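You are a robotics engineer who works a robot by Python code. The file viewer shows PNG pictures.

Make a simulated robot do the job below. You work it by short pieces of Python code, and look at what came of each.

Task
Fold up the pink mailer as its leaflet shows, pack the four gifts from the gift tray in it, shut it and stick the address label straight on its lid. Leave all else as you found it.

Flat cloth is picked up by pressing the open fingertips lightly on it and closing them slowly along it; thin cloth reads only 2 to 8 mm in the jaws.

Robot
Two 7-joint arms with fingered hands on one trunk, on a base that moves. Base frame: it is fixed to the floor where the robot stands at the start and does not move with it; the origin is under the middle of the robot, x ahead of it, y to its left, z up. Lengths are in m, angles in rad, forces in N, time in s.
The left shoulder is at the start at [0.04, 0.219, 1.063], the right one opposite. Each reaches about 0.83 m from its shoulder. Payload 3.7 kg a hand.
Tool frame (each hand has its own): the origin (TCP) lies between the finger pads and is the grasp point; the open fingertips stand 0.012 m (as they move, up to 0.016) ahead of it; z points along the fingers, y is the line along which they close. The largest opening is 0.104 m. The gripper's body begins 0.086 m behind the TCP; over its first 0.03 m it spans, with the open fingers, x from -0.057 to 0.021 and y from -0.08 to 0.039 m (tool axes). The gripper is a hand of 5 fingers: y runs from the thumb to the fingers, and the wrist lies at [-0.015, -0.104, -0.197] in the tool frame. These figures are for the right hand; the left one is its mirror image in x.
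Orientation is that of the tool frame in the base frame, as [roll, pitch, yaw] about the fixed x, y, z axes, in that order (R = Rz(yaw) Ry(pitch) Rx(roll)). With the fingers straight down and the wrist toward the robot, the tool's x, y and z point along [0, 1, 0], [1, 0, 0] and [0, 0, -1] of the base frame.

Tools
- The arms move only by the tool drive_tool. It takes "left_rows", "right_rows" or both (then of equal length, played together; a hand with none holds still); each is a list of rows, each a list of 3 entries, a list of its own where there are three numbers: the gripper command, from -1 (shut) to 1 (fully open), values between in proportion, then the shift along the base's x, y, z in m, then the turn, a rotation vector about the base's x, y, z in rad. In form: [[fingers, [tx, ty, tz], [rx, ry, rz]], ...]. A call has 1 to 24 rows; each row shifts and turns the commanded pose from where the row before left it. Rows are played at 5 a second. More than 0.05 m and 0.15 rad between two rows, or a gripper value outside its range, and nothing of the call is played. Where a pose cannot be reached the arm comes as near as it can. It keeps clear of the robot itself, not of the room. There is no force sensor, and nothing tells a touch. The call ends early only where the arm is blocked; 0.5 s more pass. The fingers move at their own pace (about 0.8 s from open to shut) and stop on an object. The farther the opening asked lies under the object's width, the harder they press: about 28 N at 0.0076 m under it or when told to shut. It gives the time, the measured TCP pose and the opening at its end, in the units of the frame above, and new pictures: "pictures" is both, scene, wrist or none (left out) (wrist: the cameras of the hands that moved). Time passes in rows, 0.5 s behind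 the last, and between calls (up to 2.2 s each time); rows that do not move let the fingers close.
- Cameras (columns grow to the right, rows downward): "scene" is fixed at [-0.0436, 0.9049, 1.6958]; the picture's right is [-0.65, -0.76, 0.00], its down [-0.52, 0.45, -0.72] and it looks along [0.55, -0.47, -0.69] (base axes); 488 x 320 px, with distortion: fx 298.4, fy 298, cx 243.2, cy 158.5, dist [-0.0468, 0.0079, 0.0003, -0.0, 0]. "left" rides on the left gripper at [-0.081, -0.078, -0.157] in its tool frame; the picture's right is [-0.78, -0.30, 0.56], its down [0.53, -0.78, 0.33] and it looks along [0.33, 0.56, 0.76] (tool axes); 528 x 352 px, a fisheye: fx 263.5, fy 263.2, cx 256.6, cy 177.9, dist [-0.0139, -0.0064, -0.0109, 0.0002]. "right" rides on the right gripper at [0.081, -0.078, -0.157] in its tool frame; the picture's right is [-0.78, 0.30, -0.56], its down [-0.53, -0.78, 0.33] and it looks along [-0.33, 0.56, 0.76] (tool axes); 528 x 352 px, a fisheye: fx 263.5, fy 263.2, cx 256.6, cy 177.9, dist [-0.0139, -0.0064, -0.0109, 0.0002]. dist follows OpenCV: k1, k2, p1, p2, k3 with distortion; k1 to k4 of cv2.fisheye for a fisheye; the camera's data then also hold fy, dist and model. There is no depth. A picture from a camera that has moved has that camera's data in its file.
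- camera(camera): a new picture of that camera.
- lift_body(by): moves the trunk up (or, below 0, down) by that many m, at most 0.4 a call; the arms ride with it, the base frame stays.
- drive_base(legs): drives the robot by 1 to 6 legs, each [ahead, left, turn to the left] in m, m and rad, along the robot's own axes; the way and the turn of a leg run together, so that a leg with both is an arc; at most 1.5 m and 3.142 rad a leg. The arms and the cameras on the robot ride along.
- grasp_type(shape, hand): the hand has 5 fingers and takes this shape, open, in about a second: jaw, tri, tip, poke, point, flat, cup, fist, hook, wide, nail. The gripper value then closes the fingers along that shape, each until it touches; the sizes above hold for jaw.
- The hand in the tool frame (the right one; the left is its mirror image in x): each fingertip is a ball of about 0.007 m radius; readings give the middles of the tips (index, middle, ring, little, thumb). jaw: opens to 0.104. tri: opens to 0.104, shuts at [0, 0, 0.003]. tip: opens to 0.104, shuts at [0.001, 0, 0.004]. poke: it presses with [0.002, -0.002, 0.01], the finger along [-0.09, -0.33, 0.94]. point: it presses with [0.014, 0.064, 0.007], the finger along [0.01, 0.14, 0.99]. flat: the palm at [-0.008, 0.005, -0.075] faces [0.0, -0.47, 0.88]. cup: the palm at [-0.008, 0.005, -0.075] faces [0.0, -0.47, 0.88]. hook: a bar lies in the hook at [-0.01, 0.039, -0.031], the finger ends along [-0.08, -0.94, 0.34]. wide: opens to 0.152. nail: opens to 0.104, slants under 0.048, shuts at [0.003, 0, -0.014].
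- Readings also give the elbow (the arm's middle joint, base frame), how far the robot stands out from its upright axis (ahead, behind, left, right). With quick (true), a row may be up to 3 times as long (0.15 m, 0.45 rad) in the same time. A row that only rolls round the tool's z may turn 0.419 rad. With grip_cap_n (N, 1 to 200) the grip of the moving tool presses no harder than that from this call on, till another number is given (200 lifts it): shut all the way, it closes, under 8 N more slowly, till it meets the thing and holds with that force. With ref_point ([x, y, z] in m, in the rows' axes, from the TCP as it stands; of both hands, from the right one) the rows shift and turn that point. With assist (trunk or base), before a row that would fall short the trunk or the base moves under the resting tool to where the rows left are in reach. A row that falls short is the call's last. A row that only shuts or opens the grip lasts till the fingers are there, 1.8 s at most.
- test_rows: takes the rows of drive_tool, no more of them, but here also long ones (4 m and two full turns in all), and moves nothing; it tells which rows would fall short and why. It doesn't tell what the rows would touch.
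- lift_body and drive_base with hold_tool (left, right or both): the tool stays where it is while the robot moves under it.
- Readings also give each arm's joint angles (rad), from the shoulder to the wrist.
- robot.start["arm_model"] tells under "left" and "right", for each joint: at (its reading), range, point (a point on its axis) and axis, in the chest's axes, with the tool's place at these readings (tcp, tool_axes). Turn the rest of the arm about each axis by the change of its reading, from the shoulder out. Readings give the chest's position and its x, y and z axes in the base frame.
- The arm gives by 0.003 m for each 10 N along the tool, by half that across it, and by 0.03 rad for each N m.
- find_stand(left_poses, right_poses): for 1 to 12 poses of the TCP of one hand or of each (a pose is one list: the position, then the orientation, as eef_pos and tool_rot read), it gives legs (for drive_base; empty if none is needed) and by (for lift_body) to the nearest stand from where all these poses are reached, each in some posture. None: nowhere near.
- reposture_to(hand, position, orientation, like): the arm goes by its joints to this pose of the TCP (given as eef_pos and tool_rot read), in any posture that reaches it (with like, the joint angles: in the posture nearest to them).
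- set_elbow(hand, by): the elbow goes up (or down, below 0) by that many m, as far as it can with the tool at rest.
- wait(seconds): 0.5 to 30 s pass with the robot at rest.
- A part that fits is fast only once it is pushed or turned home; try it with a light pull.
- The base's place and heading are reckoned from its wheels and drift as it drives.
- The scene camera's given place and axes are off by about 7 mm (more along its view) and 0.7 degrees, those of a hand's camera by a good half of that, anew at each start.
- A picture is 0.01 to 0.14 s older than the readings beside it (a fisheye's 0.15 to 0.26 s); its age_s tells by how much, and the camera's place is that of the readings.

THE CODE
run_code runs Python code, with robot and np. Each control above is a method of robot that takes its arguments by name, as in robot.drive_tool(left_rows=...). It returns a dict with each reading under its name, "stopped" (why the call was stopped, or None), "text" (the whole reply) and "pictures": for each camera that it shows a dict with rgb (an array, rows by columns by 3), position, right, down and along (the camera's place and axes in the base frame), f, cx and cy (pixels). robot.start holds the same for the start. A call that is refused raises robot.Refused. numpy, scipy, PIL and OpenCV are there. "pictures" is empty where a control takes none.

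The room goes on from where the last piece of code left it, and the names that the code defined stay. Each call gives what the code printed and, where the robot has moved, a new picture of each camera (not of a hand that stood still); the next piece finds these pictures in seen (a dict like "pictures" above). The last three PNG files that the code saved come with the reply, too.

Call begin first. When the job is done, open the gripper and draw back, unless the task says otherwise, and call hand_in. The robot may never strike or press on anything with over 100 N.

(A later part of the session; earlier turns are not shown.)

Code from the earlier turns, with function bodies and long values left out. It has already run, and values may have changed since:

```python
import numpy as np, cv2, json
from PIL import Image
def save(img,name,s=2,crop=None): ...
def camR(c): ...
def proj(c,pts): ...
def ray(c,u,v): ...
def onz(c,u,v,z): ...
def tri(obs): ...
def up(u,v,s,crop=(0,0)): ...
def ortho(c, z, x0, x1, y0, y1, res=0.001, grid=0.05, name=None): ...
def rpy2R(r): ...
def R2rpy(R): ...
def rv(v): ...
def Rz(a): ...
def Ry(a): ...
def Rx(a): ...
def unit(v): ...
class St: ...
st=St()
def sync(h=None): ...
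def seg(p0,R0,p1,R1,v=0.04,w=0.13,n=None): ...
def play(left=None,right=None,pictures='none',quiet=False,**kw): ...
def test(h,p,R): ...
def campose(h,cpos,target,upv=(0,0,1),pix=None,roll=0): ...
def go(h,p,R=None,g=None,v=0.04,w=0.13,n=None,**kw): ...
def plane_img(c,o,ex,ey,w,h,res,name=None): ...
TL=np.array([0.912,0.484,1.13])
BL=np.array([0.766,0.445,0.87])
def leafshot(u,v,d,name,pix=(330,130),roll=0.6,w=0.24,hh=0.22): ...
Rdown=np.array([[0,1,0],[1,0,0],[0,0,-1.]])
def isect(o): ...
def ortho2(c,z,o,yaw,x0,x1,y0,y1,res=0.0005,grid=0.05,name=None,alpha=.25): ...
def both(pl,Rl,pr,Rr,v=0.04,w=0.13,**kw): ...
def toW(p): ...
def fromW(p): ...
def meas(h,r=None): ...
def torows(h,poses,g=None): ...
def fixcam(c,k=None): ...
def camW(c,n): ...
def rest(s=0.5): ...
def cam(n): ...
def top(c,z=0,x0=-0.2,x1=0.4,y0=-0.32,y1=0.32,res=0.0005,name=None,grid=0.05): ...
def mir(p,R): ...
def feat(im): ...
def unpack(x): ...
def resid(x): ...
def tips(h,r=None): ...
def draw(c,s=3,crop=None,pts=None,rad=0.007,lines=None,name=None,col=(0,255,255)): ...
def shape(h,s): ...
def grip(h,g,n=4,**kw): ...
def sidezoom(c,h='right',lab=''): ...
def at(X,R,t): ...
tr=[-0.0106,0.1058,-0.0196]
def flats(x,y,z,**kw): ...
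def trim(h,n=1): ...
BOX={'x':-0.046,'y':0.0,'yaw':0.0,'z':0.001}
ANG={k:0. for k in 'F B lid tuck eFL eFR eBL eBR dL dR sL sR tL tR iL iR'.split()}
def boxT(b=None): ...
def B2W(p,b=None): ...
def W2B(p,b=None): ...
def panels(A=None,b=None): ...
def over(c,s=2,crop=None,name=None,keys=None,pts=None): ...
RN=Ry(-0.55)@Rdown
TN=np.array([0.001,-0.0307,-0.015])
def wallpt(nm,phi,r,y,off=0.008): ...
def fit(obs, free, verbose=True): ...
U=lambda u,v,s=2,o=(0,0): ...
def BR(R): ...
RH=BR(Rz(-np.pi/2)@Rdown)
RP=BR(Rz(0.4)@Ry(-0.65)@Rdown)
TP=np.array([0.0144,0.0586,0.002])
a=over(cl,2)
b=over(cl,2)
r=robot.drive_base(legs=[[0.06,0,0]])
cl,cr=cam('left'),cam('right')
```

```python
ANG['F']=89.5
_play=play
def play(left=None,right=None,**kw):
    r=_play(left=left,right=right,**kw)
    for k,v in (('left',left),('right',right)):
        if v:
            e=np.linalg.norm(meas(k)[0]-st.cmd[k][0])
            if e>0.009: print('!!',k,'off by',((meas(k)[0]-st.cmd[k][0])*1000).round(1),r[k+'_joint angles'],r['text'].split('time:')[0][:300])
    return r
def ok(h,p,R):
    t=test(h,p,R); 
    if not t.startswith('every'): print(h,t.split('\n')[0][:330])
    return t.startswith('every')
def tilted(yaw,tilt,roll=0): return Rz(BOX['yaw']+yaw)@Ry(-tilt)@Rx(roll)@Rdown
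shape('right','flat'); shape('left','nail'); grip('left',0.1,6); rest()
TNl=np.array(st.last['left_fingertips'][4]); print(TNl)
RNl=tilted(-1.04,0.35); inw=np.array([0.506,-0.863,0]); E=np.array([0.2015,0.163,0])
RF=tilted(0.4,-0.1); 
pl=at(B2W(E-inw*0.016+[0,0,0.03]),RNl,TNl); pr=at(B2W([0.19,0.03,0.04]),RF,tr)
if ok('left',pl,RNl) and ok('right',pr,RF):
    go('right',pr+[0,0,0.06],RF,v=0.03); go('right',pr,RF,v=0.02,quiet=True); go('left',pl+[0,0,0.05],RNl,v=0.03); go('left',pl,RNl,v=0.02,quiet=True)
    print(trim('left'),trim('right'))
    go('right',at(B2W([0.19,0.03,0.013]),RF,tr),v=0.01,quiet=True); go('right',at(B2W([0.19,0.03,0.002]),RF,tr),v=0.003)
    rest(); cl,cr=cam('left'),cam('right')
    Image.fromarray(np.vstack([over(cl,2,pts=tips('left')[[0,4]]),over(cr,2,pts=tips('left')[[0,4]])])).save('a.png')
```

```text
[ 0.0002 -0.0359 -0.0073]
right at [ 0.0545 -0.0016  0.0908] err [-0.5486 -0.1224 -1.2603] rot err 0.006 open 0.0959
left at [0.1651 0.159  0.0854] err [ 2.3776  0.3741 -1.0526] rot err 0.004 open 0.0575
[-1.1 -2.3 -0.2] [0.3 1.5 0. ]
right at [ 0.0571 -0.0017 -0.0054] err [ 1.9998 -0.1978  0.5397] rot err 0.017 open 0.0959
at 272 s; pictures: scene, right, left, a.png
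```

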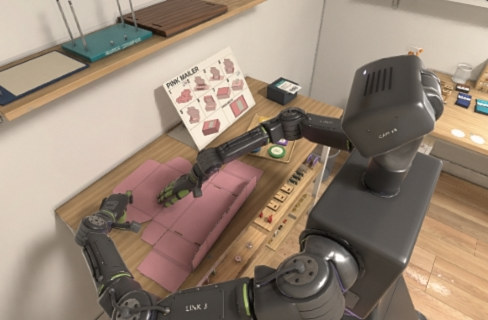

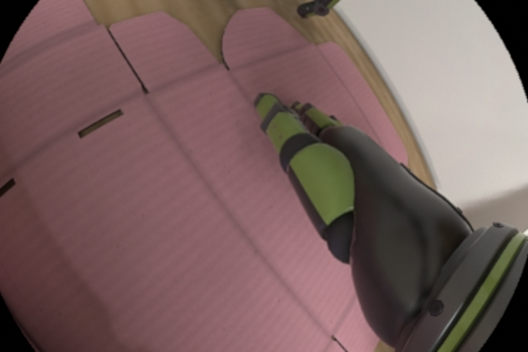

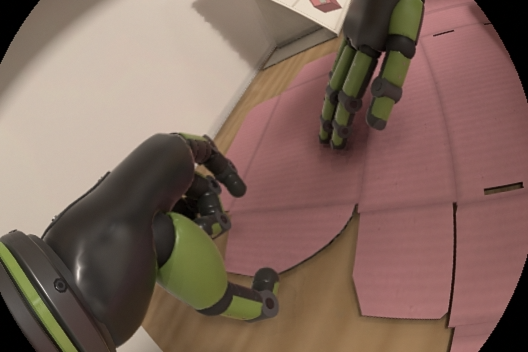

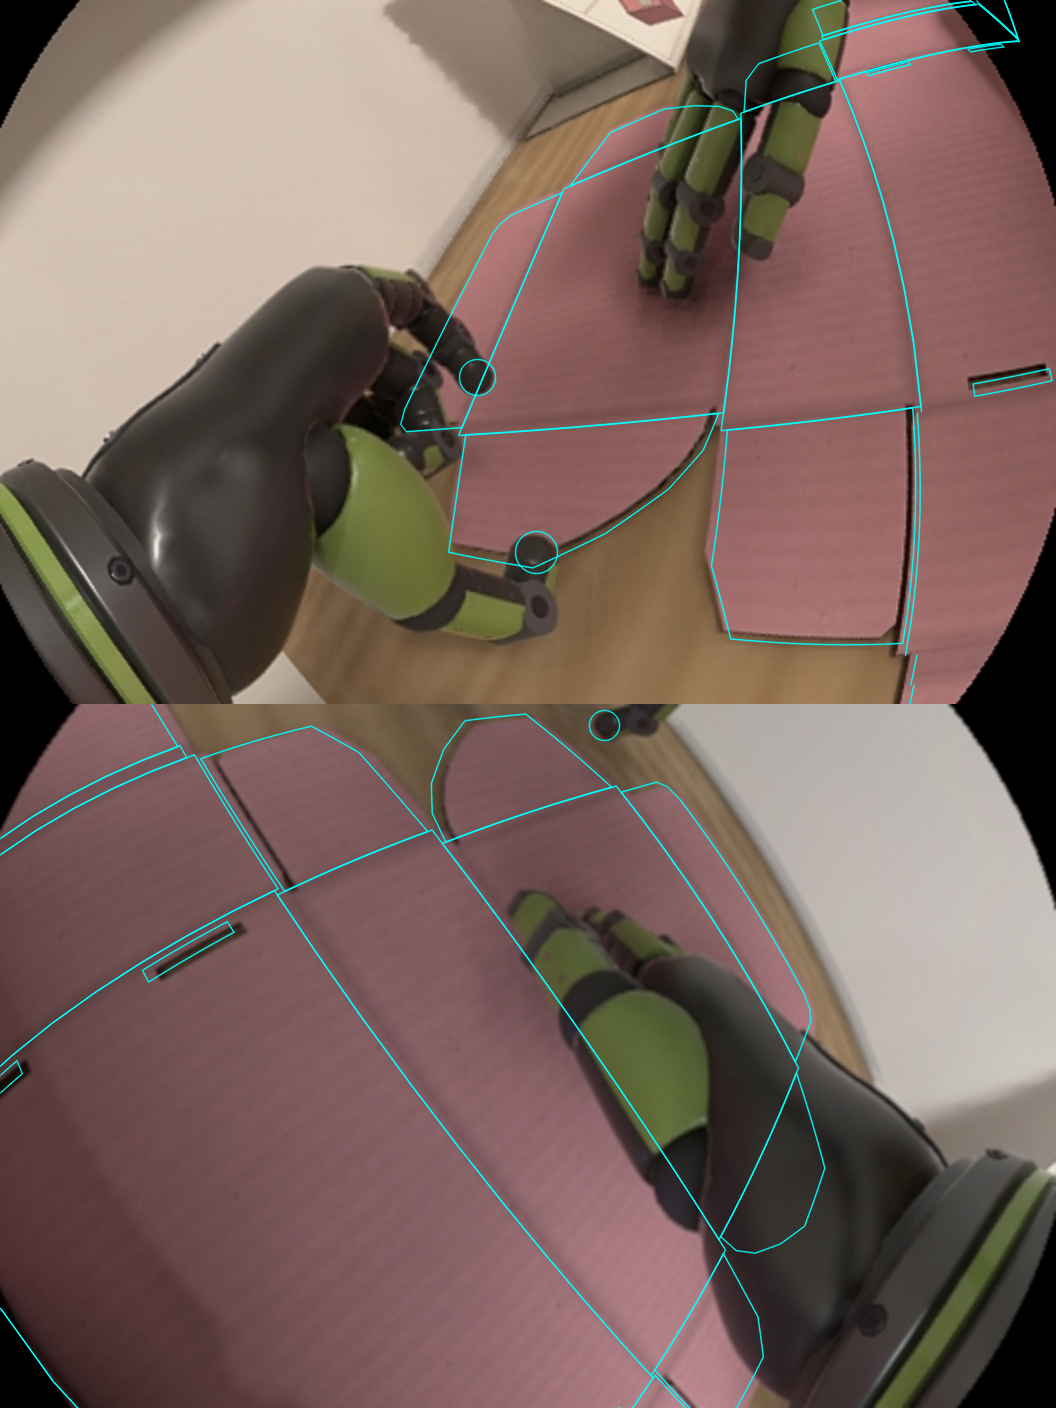

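```python
BOX['x']+=0.002; BOX['y']-=0.001
def tipB(h,i): return (W2B(tips(h)[i])*1000).round(1)
for z in [0.016,0.012,0.010,0.008,0.0065,0.005]:
    go('left',at(B2W(E-inw*0.016+[0,0,z]),RNl,TNl),v=0.004,quiet=True); rest()
    print(z,((meas('left')[0]-st.cmd['left'][0])*1000).round(1),tipB('left',4),st.last['left_fingertips'][4])
cl=cam('left'); over(cl,6,(190,220,350,340),name='a.png',pts=tips('left')[[4]]);
```

```text
0.016 [-0.6 -0.1 -0.8] [192.8 176.7  15.2] [0.0002, -0.0359, -0.0073]
0.012 [-0.1 -0.9  0.6] [193.1 175.9  12.6] [0.0002, -0.0359, -0.0073]
0.01 [-0.4 -1.2 -0.7] [192.8 175.6   9.3] [0.0002, -0.0359, -0.0073]
0.008 [ 0.5 -2.1  0.2] [193.6 174.6   8.2] [0.0002, -0.0359, -0.0073]
0.0065 [ 0.5 -1.2  0. ] [193.7 175.5   6.5] [0.0002, -0.0359, -0.0073]
0.005 [ 0.1 -1.4  0.4] [193.4 175.3   5.4] [0.0002, -0.0359, -0.0073]
at 279 s; pictures: scene, left, a.png
```

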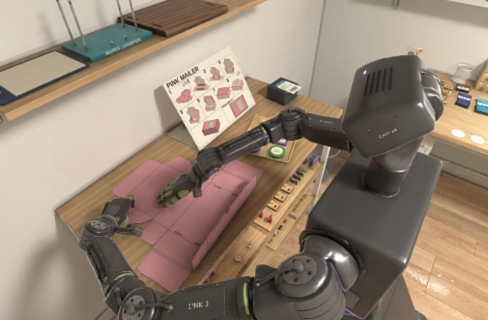

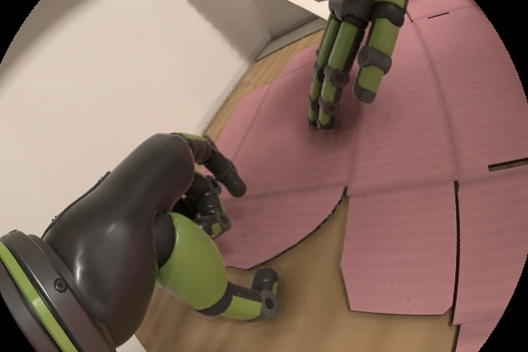

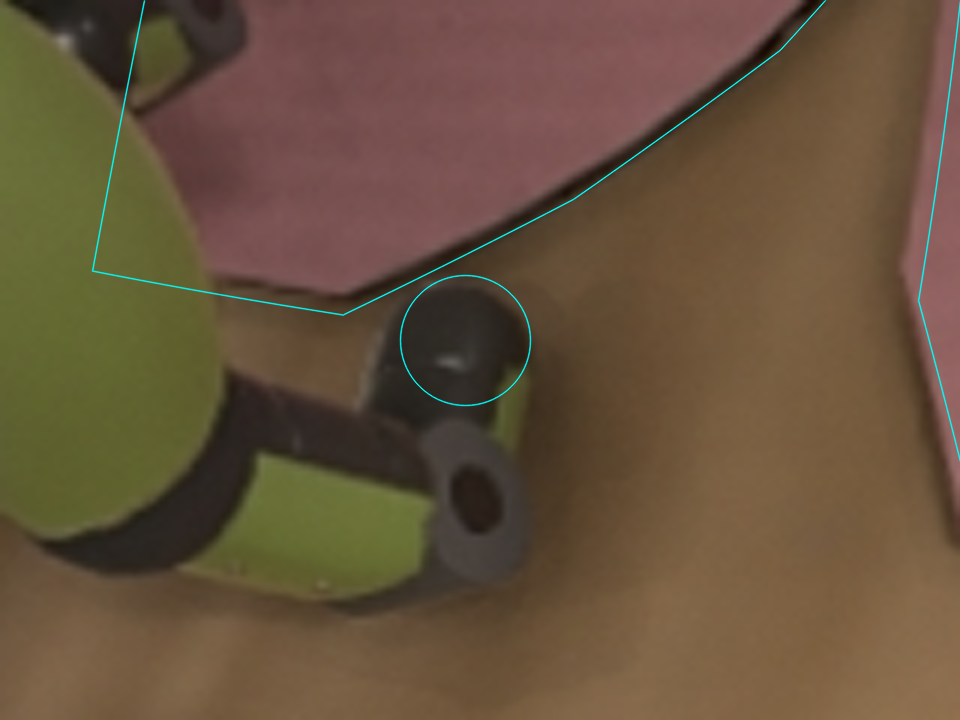

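```python
for z in [0.0035,0.002,0.0005]:
    go('left',at(B2W(E-inw*0.016+[0,0,z]),RNl,TNl),v=0.004,quiet=True); rest()
    print(z,((meas('left')[0]-st.cmd['left'][0])*1000).round(1),tipB('left',4),st.last['left_fingertips'][4], st.last['left_opening'])
```

```text
0.0035 [-0.1 -1.8  2.6] [193.  175.    6.1] [0.0002, -0.0359, -0.0073] 0.0572
0.002 [ 1.2 -1.7  4. ] [194.4 175.    6. ] [0.0002, -0.0359, -0.0073] 0.0571
0.0005 [ 0.8 -1.8  5.2] [193.9 174.9   5.7] [0.0002, -0.0359, -0.0073] 0.0567
at 283 s; pictures: scene
```

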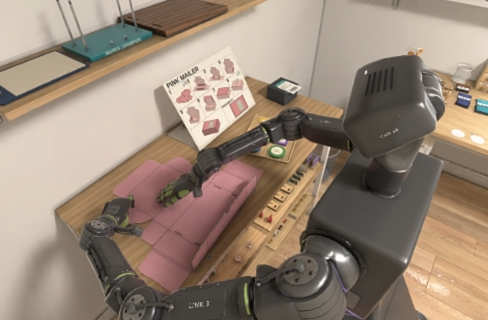

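```python
go('left',at(B2W(E-inw*0.016+[0,0,0.0045]),RNl,TNl),v=0.004,quiet=True)
for d in [-0.008,-0.004,-0.001,0.002]:
    go('left',at(B2W(E+inw*d+[0,0,0.0045]),RNl,TNl),v=0.002,quiet=True); rest()
    print(d,((meas('left')[0]-st.cmd['left'][0])*1000).round(1),tipB('left',4),round((tipB('left',4)-E*1000)@inw,1),st.last['left_fingertips'][4])
cl=cam('left'); a=over(cl,5,(190,200,350,340),pts=tips('left')[[4]])
go('left',at(B2W(E+inw*0.003+[0,0,0.016]),RNl,TNl),v=0.002,quiet=True); rest(); print(tipB('left',4))
cl=cam('left'); b=over(cl,5,(190,200,350,340),pts=tips('left')[[4]])
Image.fromarray(np.hstack([a,b])).save('a.png')
```

```text
-0.008 [-1.4  0.1  2. ] [194.4 172.7   7.3] -12.0 [0.0001, -0.0385, -0.009]
-0.004 [-0.7  0.4  1.8] [197.2 169.5   7.1] -7.8 [0.0001, -0.0385, -0.009]
-0.001 [-0.2  1.2  2.3] [199.2 167.6   7.6] -5.1 [0.0001, -0.0385, -0.009]
0.002 [-1.3  1.5  2.7] [199.9 166.5   8.1] -3.8 [0.0008, -0.0392, -0.0094]
[201.3 158.2  15.7]
at 291 s; pictures: scene, left, a.png
```

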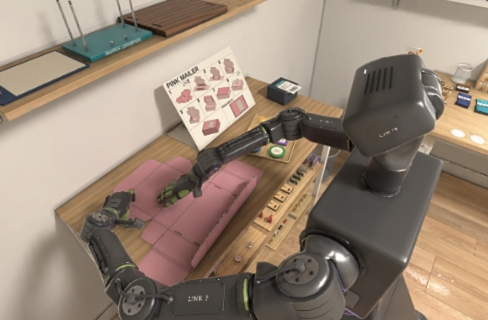

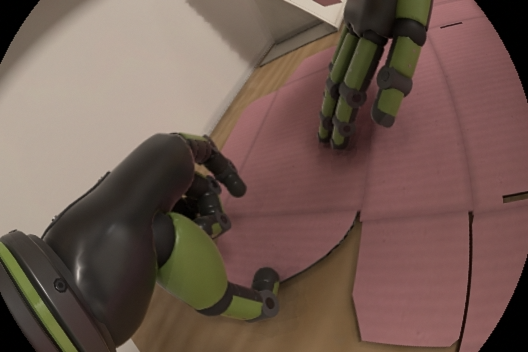

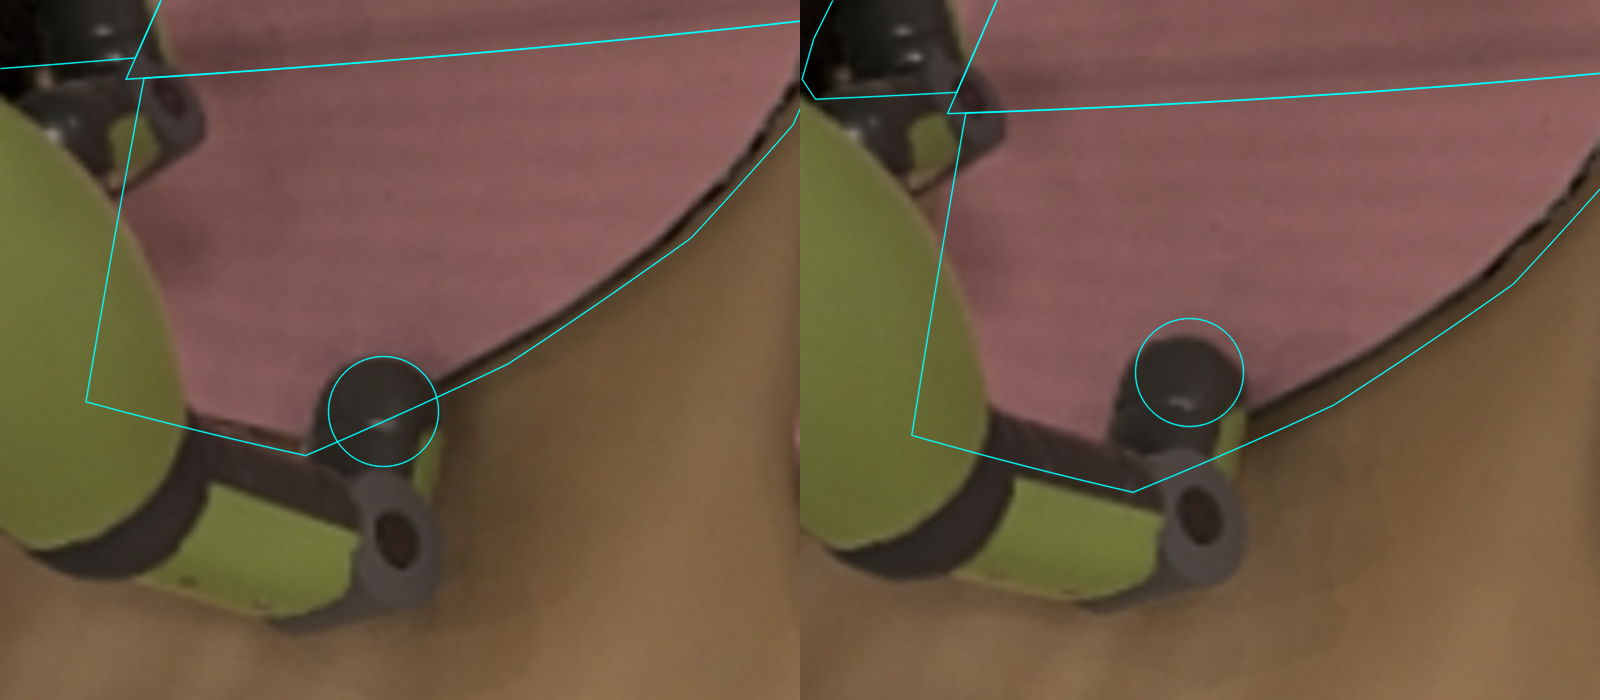

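```python
go('left',st.cmd['left'][0]+[-0.02,0.02,0.08],v=0.02,quiet=True)
go('right',st.cmd['right'][0]+[-0.04,-0.06,0.12],v=0.02,quiet=True)
grip('left',-0.1,6)
Rl=Rz(-1.3)@Rdown; X=np.array([0.05,0.10,0.2])
pl=at(X,Rl,[0,-0.031,-0.015])
best=None
for d in (0.08,):
  for roll in (-1.2,-0.9,-0.6,-0.3,0):
    cp=X+Rl@np.array([-d,0,0.005])
    p,R=campose('right',cp,X,pix=(110,150),roll=roll)
    print(roll,p,R[:,2],p+R@[-0.015,-0.104,-0.197],ok('right',p,R))
print(pl,ok('left',pl,Rl))
```

```text
-1.2 [0.1431 0.0382 0.2782] [ 0.9797 -0.1046 -0.1712] [-0.0706 -0.0106  0.2358] True
-0.9 [0.1496 0.0214 0.25  ] [ 0.9632 -0.0225 -0.2681] [-0.0665 -0.0197  0.2119] True
-0.6 [0.1539 0.0134 0.2178] [ 0.9382  0.0832 -0.336 ] [-0.0643 -0.0216  0.1861] True
-0.3 [0.1556 0.0151 0.1844] [ 0.9071  0.2031 -0.3688] [-0.0642 -0.016   0.1608] True
0 [0.1546 0.0262 0.1529] [ 0.8725  0.3263 -0.3637] [-0.0662 -0.0035  0.1382] True
[0.0583 0.0701 0.185 ] True
at 296 s; pictures: scene, right, left
```

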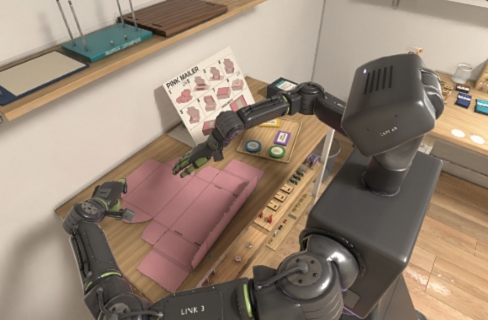

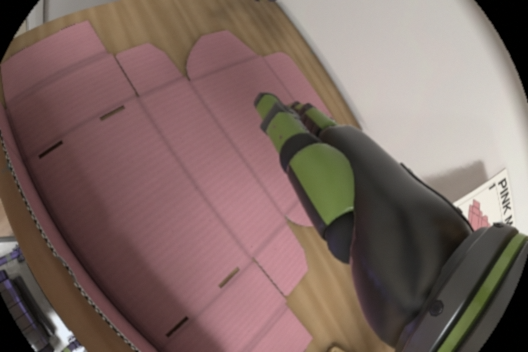

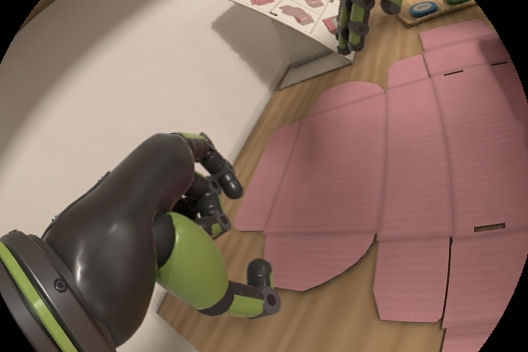

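```python
MCP=dict(i=(9,31,-80),m=(-10,36,-80),r=(-29,33,-82),l=(-47,25,-88),t=(3,-27,-95))
CURL=dict(m=[(-10,29,-30),(-9,0,-31),(-9,-4,-47)],r=[(-27,25,-36),(-26,-2,-39),(-25,-7,-56)],l=[(-42,18,-48),(-38,-3,-48),(-37,-8,-62)])
JO=dict(i=[(7,47,-32),(6,55,-14),(6,59,3)],m=[(-10,58,-38),(-10,61,-16),(-11,59,4)],r=[(-28,55,-40),(-28,60,-19),(-28,60,0)],l=[(-44,45,-55),(-43,53,-36),(-43,57,-19)],t=[(0,-42,-50),(0,-56,-17),(0,-60,2)])
JS=dict(i=[(7,26,-31),(6,15,-13),(6,7,4)],m=[(-11,29,-31),(-11,17,-13),(-11,7,4)],r=[(-28,27,-34),(-27,17,-17),(-27,8,0)],l=[(-44,22,-46),(-43,16,-29),(-42,10,-12)],t=[(0,-26,-48),(0,-16,-16),(0,-8,3)])
def mixj(a,b,f): return {k:[np.array(p)*f+np.array(q)*(1-f) for p,q in zip(a[k],b[k])] for k in a}
def joints(s,g=1):
    if s=='jaw': return mixj(JO,JS,(g+1)/2)
    if s=='tip': d=mixj(JO,JS,(g+1)/2); return dict(CURL,i=[np.array(p)-[6,0,0] for p in d['i']],t=d['t'])
    if s=='tri': d=mixj(JO,JS,(g+1)/2); return dict(CURL,i=d['i'],m=d['m'],t=d['t'])
    if s=='nail':
        w=(g+1)*26+7; return dict(CURL,i=[(2,w*.7+39,-42),(1,w+19,-18),(1,w,-14)],t=[(0,-44,-53),(0,-w-23,-20),(0,-w,-15)])
    if s=='poke': return dict(CURL,i=[(4,20,-33),(3,10,-16),(2,0,3)],t=[(3,-45,-53),(5,-21,-25),(7,-4,-41)])
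    if s=='point': return dict(CURL,i=[(12,49,-34),(13,54,-16),(14,59,2)],t=[(10,-16,-48),(15,16,-24),(18,31,-27)])
    if s=='fist': return dict(CURL,i=[(9,29,-30),(8,0,-31),(8,-4,-47)],t=[(10,-30,-50),(15,0,-24),(5,15,-20)])
    if s=='flat':
        T=dict(i=(12,95,-22),m=(-10,106,-19),r=(-33,98,-23),l=(-55,76,-36)); d={k:[np.array(MCP[k])*(1-f)+np.array(T[k])*f for f in(.5,.78,1)] for k in T}
        d['t']=[(28,12,-75),(36,40,-58),(40,57,-47)]; return d
def handmodel(h,s,g=1):
    S_=[]
    def cap(a,b,ra,rb,nm):
        a=np.array(a,float); b=np.array(b,float); n=max(2,int(np.linalg.norm(b-a)/7)+1)
        for f in np.linspace(0,1,n): S_.append((*(a+(b-a)*f),ra+(rb-ra)*f,nm))
    cap((-15,-104,-197),(-15,-62,-145),45,40,'wrist'); cap((30,-70,-150),(81,-78,-157),8,8,'stalk'); cap((83,-81,-161),(86,-86,-168),21,21,'camera')
    for k in 'imrl': cap((MCP[k][0]*.7-5,-35,-120),MCP[k],19,12,'palm')
    for k,J in joints(s,g).items():
        cap(MCP[k],J[0],17 if k=='t' else 9.5,12 if k=='t' else 9,k+'1'); cap(J[0],J[1],9,8,k+'2'); cap(J[1],J[2],8,7,k+'3')
    A=np.array([q[:4] for q in S_])/1000
    if h=='left': A[:,0]*=-1
    return A,[q[4] for q in S_]
def spheres(h,s,g,p,R):
    A,n=handmodel(h,s,g); return np.asarray(p)+A[:,:3]@R.T,A[:,3],n
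def hh(a,b):
    D=np.linalg.norm(a[0][:,None]-b[0][None],axis=-1)-a[1][:,None]-b[1][None]; i,j=np.unravel_index(D.argmin(),D.shape); return round(D[i,j]*1000,1),a[2][i],b[2][j]
def polydist(Pts,poly):
    V=poly[:-1]; n=unit(np.cross(V[1]-V[0],V[2]-V[1])+np.cross(V[-1]-V[-2],V[0]-V[-1])); d=(Pts-V[0])@n
    ins=np.ones(len(Pts),bool); best=np.full(len(Pts),9.)
    for a,b in zip(poly[:-1],poly[1:]):
        ins&=np.cross(b-a,Pts-a)@n>=0
        t=((Pts-a)@(b-a)/((b-a)@(b-a))).clip(0,1); best=np.minimum(best,np.linalg.norm(Pts-a-t[:,None]*(b-a),axis=1))
    return np.where(ins,abs(d),best)
LEAF=np.array([toW(q) for q in (BL,TL,TL+BR-BL,BR,BL)])
def clear(sp,A=None,lim=10):
    out={}; Pn={k:v for k,v in panels(A).items() if not k.startswith('slot')}; Pn['leaflet']=LEAF
    Pn['table']=np.array([[-0.161,0.298,0],[0.42,0.298,0],[0.42,-0.86,0],[-0.161,-0.86,0],[-0.161,0.298,0]])-[0,0,.001]
    for k,v in Pn.items():
        d=(polydist(sp[0],v)-sp[1]-0.001)*1000; i=d.argmin()
        if d[i]<lim: out[k]=(round(float(d[i]),1),sp[2][i])
    return out
X=np.array([0.05,0.10,0.27]); pl=at(X,Rl,[0,-0.031,-0.015])
for roll in (0,0.3,0.6,0.9,1.2):
    p,R=campose('right',X+Rl@np.array([-0.08,0,0.005]),X,pix=(110,150),roll=roll)
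    sp=spheres('right','fist',1,p,R); print(roll,hh(sp,spheres('left','nail',-0.1,pl,Rl)),clear(sp,lim=40),ok('right',p,R))
```

```text
Traceback (most recent call last):
  File "code41", line 42, in <module>
    LEAF=np.array([toW(q) for q in (BL,TL,TL+BR-BL,BR,BL)])
                                          ~~^~~
TypeError: unsupported operand type(s) for +: 'float' and 'function'
at 296 s; pictures: none, as the robot has not moved
```

```python
LBR=np.array([0.876,0.035,0.87])
LEAF=np.array([toW(q) for q in (BL,TL,TL+LBR-BL,LBR,BL)]); print(LEAF)
def clear(sp,A=None,lim=10):
    out={}; Pn={k:v for k,v in panels(A).items() if not k.startswith('slot')}; Pn['leaflet']=LEAF
    Pn['table']=np.array([[-0.161,0.298,0],[0.42,0.298,0],[0.42,-0.86,0],[-0.161,-0.86,0],[-0.161,0.298,0]])-[0,0,.001]
    for k,v in Pn.items():
        d=(polydist(sp[0],v)-sp[1]-0.001)*1000; i=d.argmin()
        if d[i]<lim: out[k]=(round(float(d[i]),1),sp[2][i])
    return out
X=np.array([0.05,0.10,0.27]); pl=at(X,Rl,[0,-0.031,-0.015])
for roll in (0,0.3,0.6,0.9,1.2):
    p,R=campose('right',X+Rl@np.array([-0.08,0,0.005]),X,pix=(110,150),roll=roll)
    sp=spheres('right','fist',1,p,R); print(roll,hh(sp,spheres('left','nail',-0.1,pl,Rl)),clear(sp,lim=40),ok('right',p,R))
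```

```text
[[ 0.2077 -0.2271  0.01  ]
 [ 0.3587 -0.2219  0.27  ]
 [ 0.3737 -0.6462  0.27  ]
 [ 0.2226 -0.6513  0.01  ]
 [ 0.2077 -0.2271  0.01  ]]
0 (np.float64(3.1), 'palm', 'i2') {} True
0.3 (np.float64(20.2), 'palm', 'i2') {} True
0.6 (np.float64(43.4), 'palm', 'i2') {} True
0.9 (np.float64(56.3), 'camera', 't3') {} True
1.2 (np.float64(56.3), 'camera', 't3') {} True
at 296 s; pictures: scene
```

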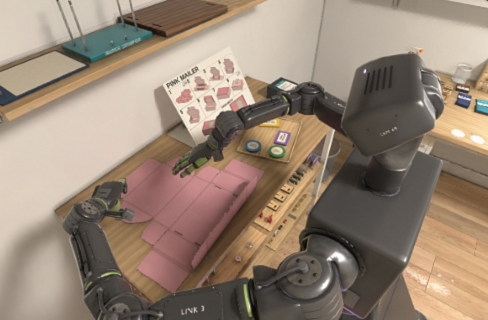

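```python
shape('right','fist')
go('left',pl+[0,0.06,0],Rl,v=0.03)
p,R=campose('right',X+Rl@np.array([-0.08,0,0.005]),X,pix=(110,150),roll=0.7)
go('right',p,R,v=0.03); go('left',pl,Rl,v=0.02); rest()
def nailview(name):
    c=cam('right'); p,R=meas('left'); rs=0.00008
    o=p+R@[0,-0.07,-0.045]; im=plane_img(c,o,R[:,1],R[:,2],0.125,0.055,rs)
    for q in np.array(st.last['left_fingertips'])[[0,4]]:
        cv2.circle(im,(int((q[1]+0.07)/rs),int((q[2]+0.045)/rs)),int(0.007/rs),(0,255,255),1)
    Image.fromarray(im).save(name)
nailview('a.png')
```

```text
left at [0.0588 0.1285 0.2565] err [ 0.5186 -1.6559  1.5   ] rot err 0.006 open 0.047
right at [0.1415 0.0803 0.1714] err [-0.9787 -1.516   0.034 ] rot err 0.003 open 0.0
left at [0.0585 0.0695 0.2566] err [ 0.2444 -0.6065  1.6   ] rot err 0.003 open 0.047
at 304 s; pictures: scene, right, left, a.png
```

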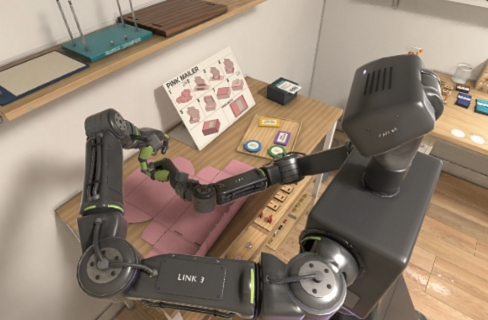

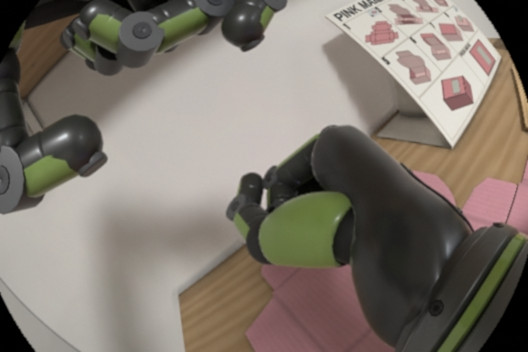

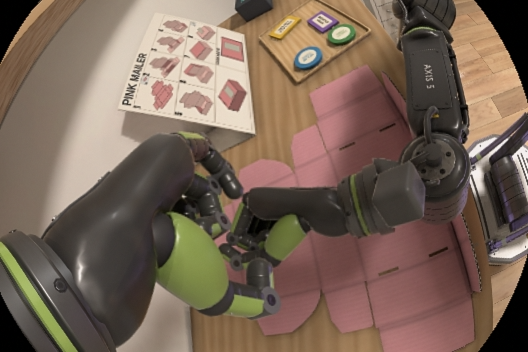

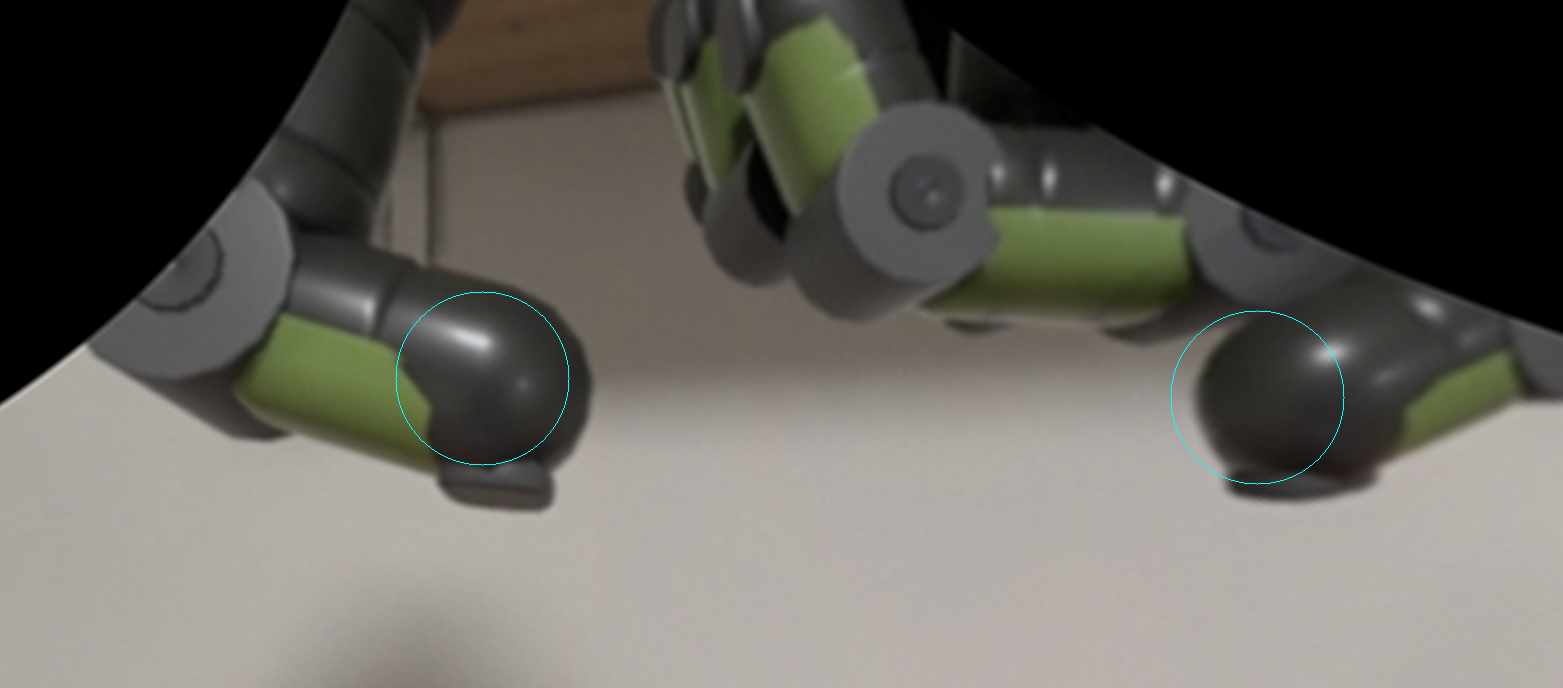

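```python
go('left',[0.03,0.2,0.26],Rl,v=0.03,quiet=True)
go('right',[0.0,-0.1,0.18],Rz(0.3)@Rdown,v=0.03)
go('left',[-0.03,0.22,0.2],Rz(-0.4)@Rdown,v=0.03)
shape('right','jaw'); grip('right',-0.2,5,grip_cap_n=12)
Rg=tilted(0,0)
go('right',B2W([-0.077,-0.015,0.11]),Rg,v=0.03); print(trim('right'))
cl,cr=cam('left'),cam('right')
Image.fromarray(np.vstack([over(cl,2),over(cr,2)])).save('a.png')
```

```text
right at [ 0.0009 -0.0999  0.1788] err [ 0.9388  0.1407 -1.2   ] rot err 0.007 open 0.0
left at [-0.0314  0.2199  0.2001] err [-1.4216 -0.0726  0.1   ] rot err 0.007 open 0.047
right at [-0.1032 -0.0351  0.1087] err [ 1.489  -1.7928 -2.3   ] rot err 0.007 open 0.0417
[0.5 0.8 1.9]
at 317 s; pictures: scene, right, left, a.png
```

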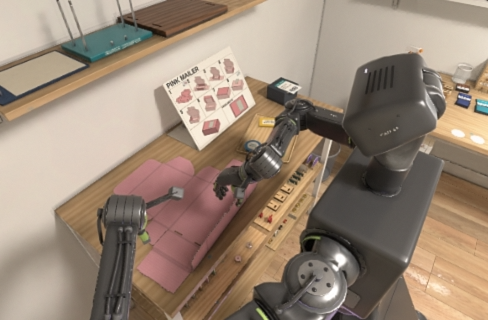

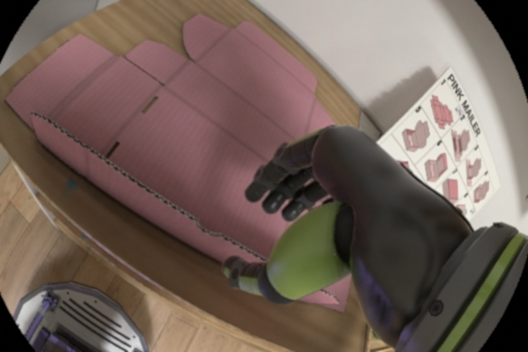

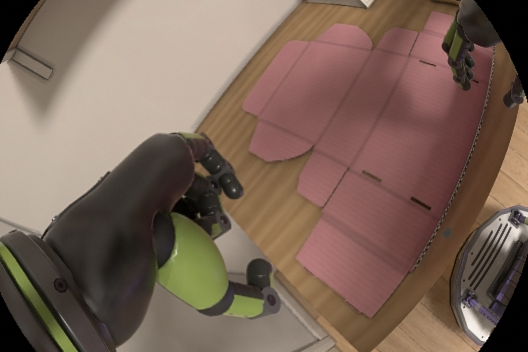

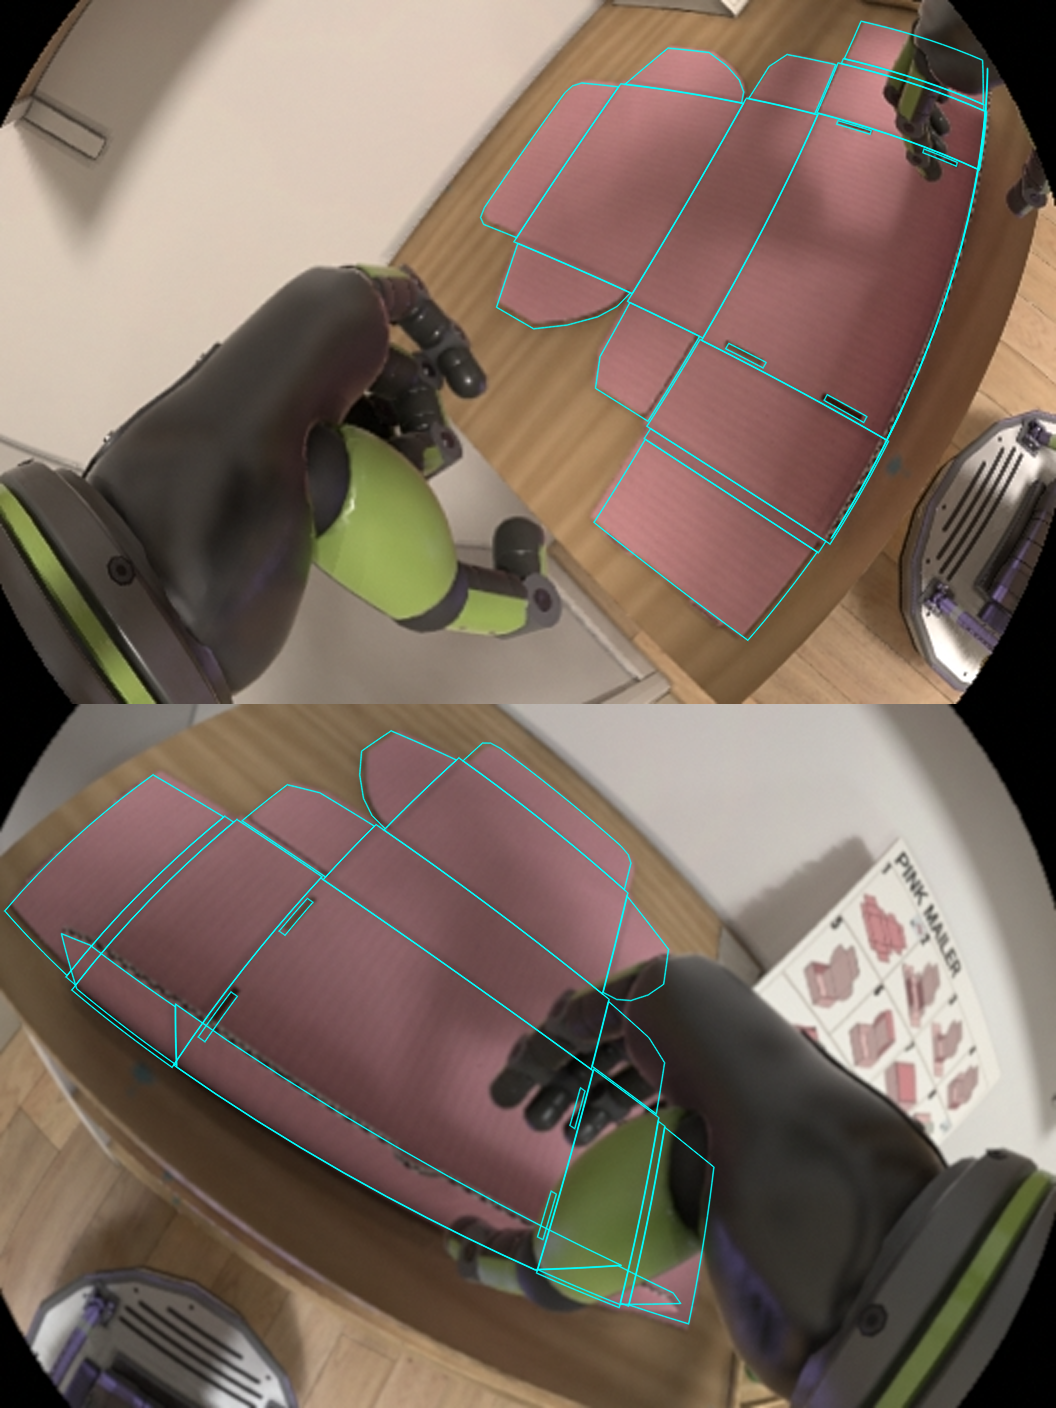

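```python
go('right',B2W([-0.077,-0.015,0.042]),Rg,v=0.012,quiet=True)
grip('right',-1,8,grip_cap_n=12); print(st.last['right_opening'],st.last['right_fingertips'])
def slide(h,x,y,yaw,n=20,dz=0.0,**kw):
    p,R=st.cmd[h]; pb=W2B(p); Rb=Rz(-BOX['yaw'])@R; b0=dict(BOX); path=[]
    for f in np.arange(1,n+1)/n:
        b=dict(BOX,x=b0['x']+(x-b0['x'])*f,y=b0['y']+(y-b0['y'])*f,yaw=b0['yaw']+(yaw-b0['yaw'])*f)
        path.append((B2W(pb,b)+[0,0,dz],Rz(b['yaw'])@Rb))
    r=play(**{h:path},**kw); BOX.update(b); return r
slide('right',-0.025,0.052,np.radians(35)); rest()
cl,cr=cam('left'),cam('right')
Image.fromarray(np.vstack([over(cl,2),over(cr,2)])).save('a.png')
```

```text
0.0003 [[0.0066, 0.0047, 0.0029], [-0.0106, 0.0043, 0.0035], [-0.0281, 0.0015, 0.0], [-0.0424, 0.0011, -0.012], [0.0011, -0.0089, 0.0033]]
right at [-0.0797 -0.0032  0.0443] err [-0.2128  1.2167  1.3   ] rot err 0.007 open 0.0001
at 327 s; pictures: scene, right, a.png
```

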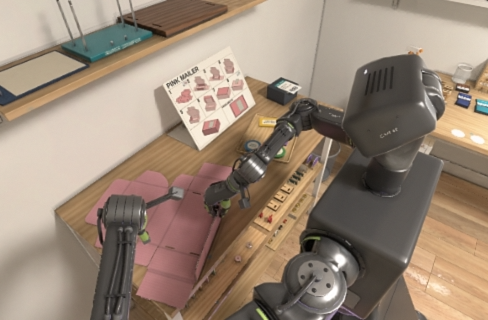

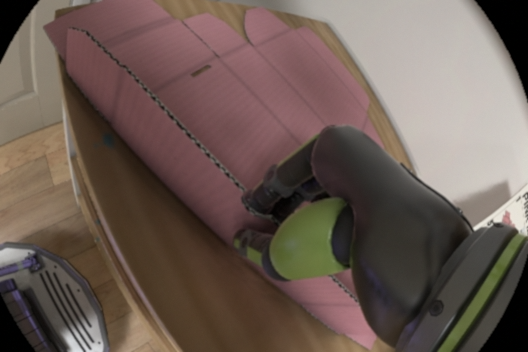

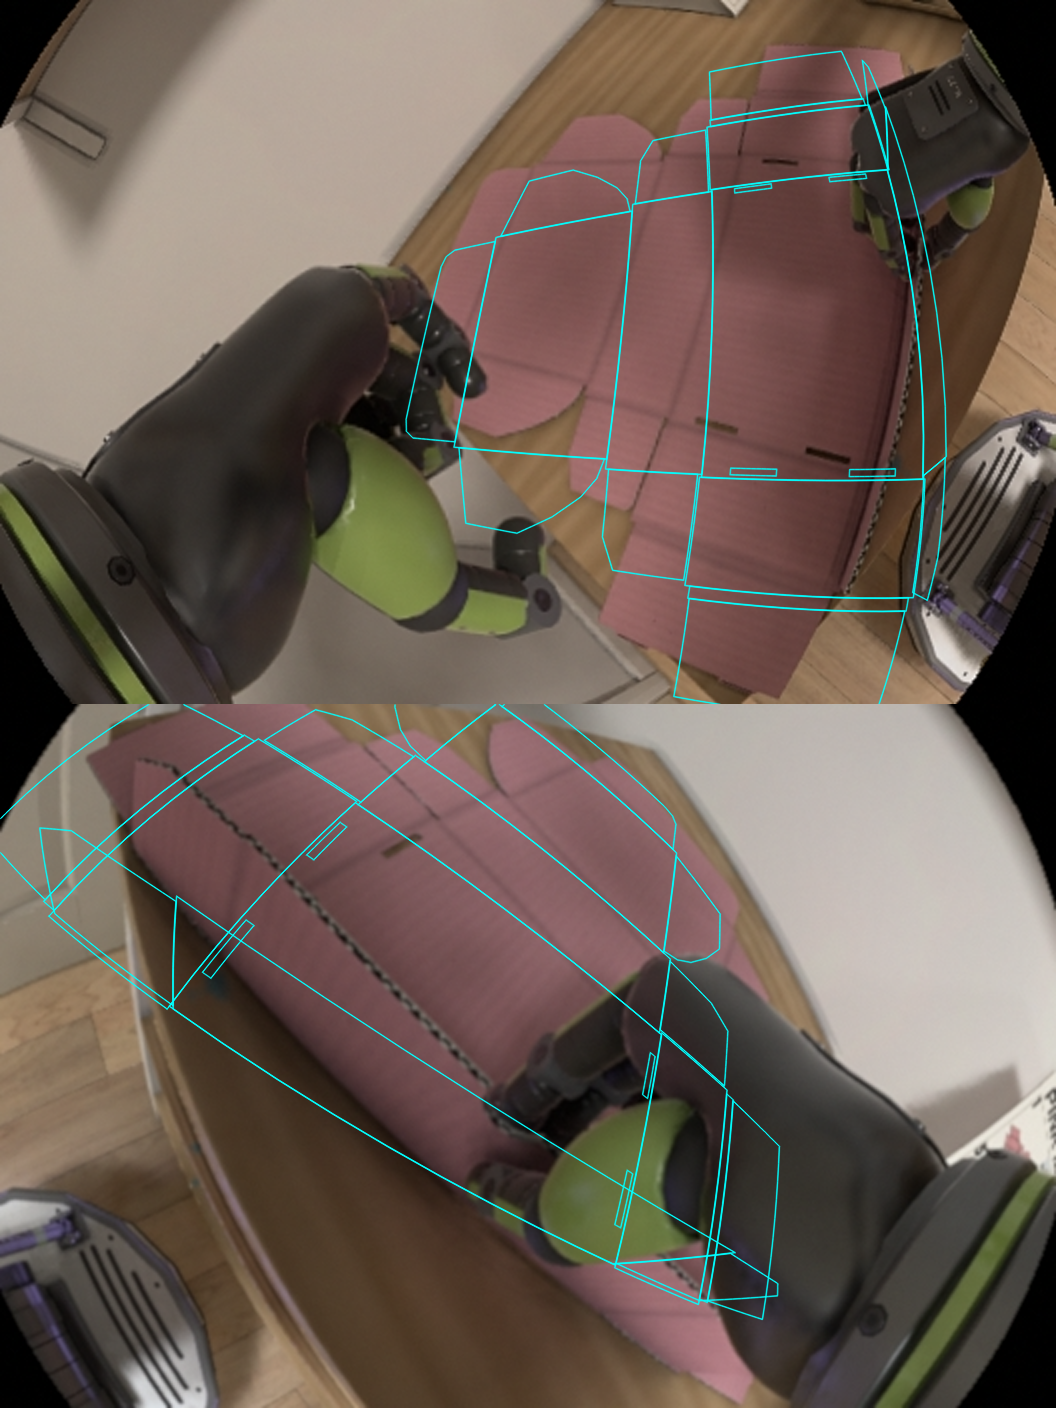

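```python
def slotobs(c,pts,s=2,o=(0,0)):
    return [(c,U(u,v,s,o),None,(x,y*112.7,1)) for (u,v,x,y) in pts]
fit(slotobs(cl,[(696,422,57,1),(737,431,25,1),(806,452,-25,1),(850,461,-57,1),(763,160,57,-1),(797,162,25,-1)]),['x','y','yaw'])
b_now=dict(BOX)
slide('right',-0.025,0.052,np.radians(35),n=12); rest()
cl=cam('left'); over(cl,2,name='a.png');
```

```text
{'x': -13.5, 'y': 39.3, 'yaw': 21.0} res [-0.4 -0.7  0.2  0.5 -0.  -0.9  0.3  0.5 -0.6  0.1  0.4  0.3]
right at [-0.0782 -0.0067  0.0442] err [ 0.1845 -0.1784  1.2   ] rot err 0.007 open 0.0001
at 331 s; pictures: scene, right, a.png
```

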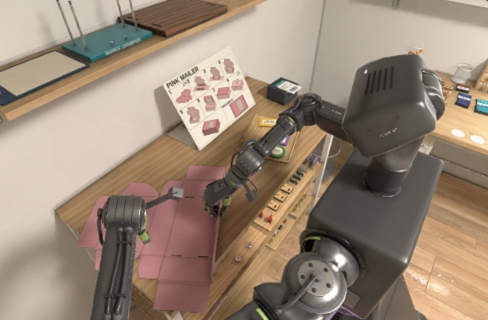

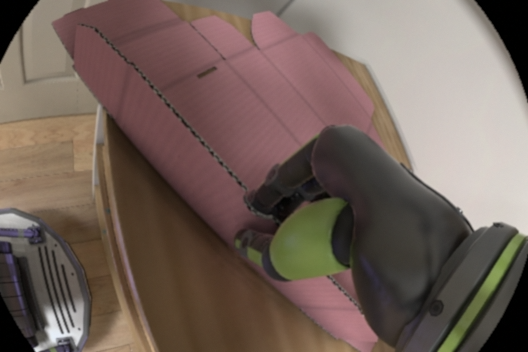

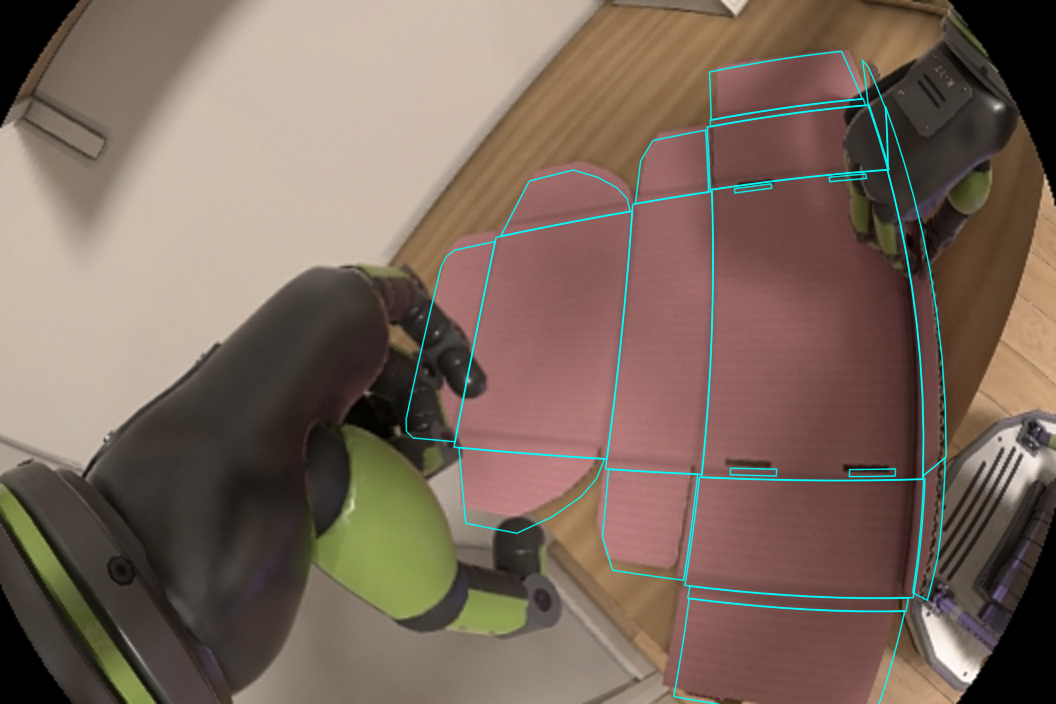

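```python
go('right',st.cmd['right'][0]+[0,0.016,0],v=0.003,quiet=True)
grip('right',-0.1,5)
go('right',st.cmd['right'][0]+[0,0,0.07],v=0.015,quiet=True); rest()
BOX.update(x=-0.024,y=0.066,yaw=np.radians(33.3))
cl=cam('left'); over(cl,3,name='a.png');
```

```text
at 337 s; pictures: scene, right, a.png
```

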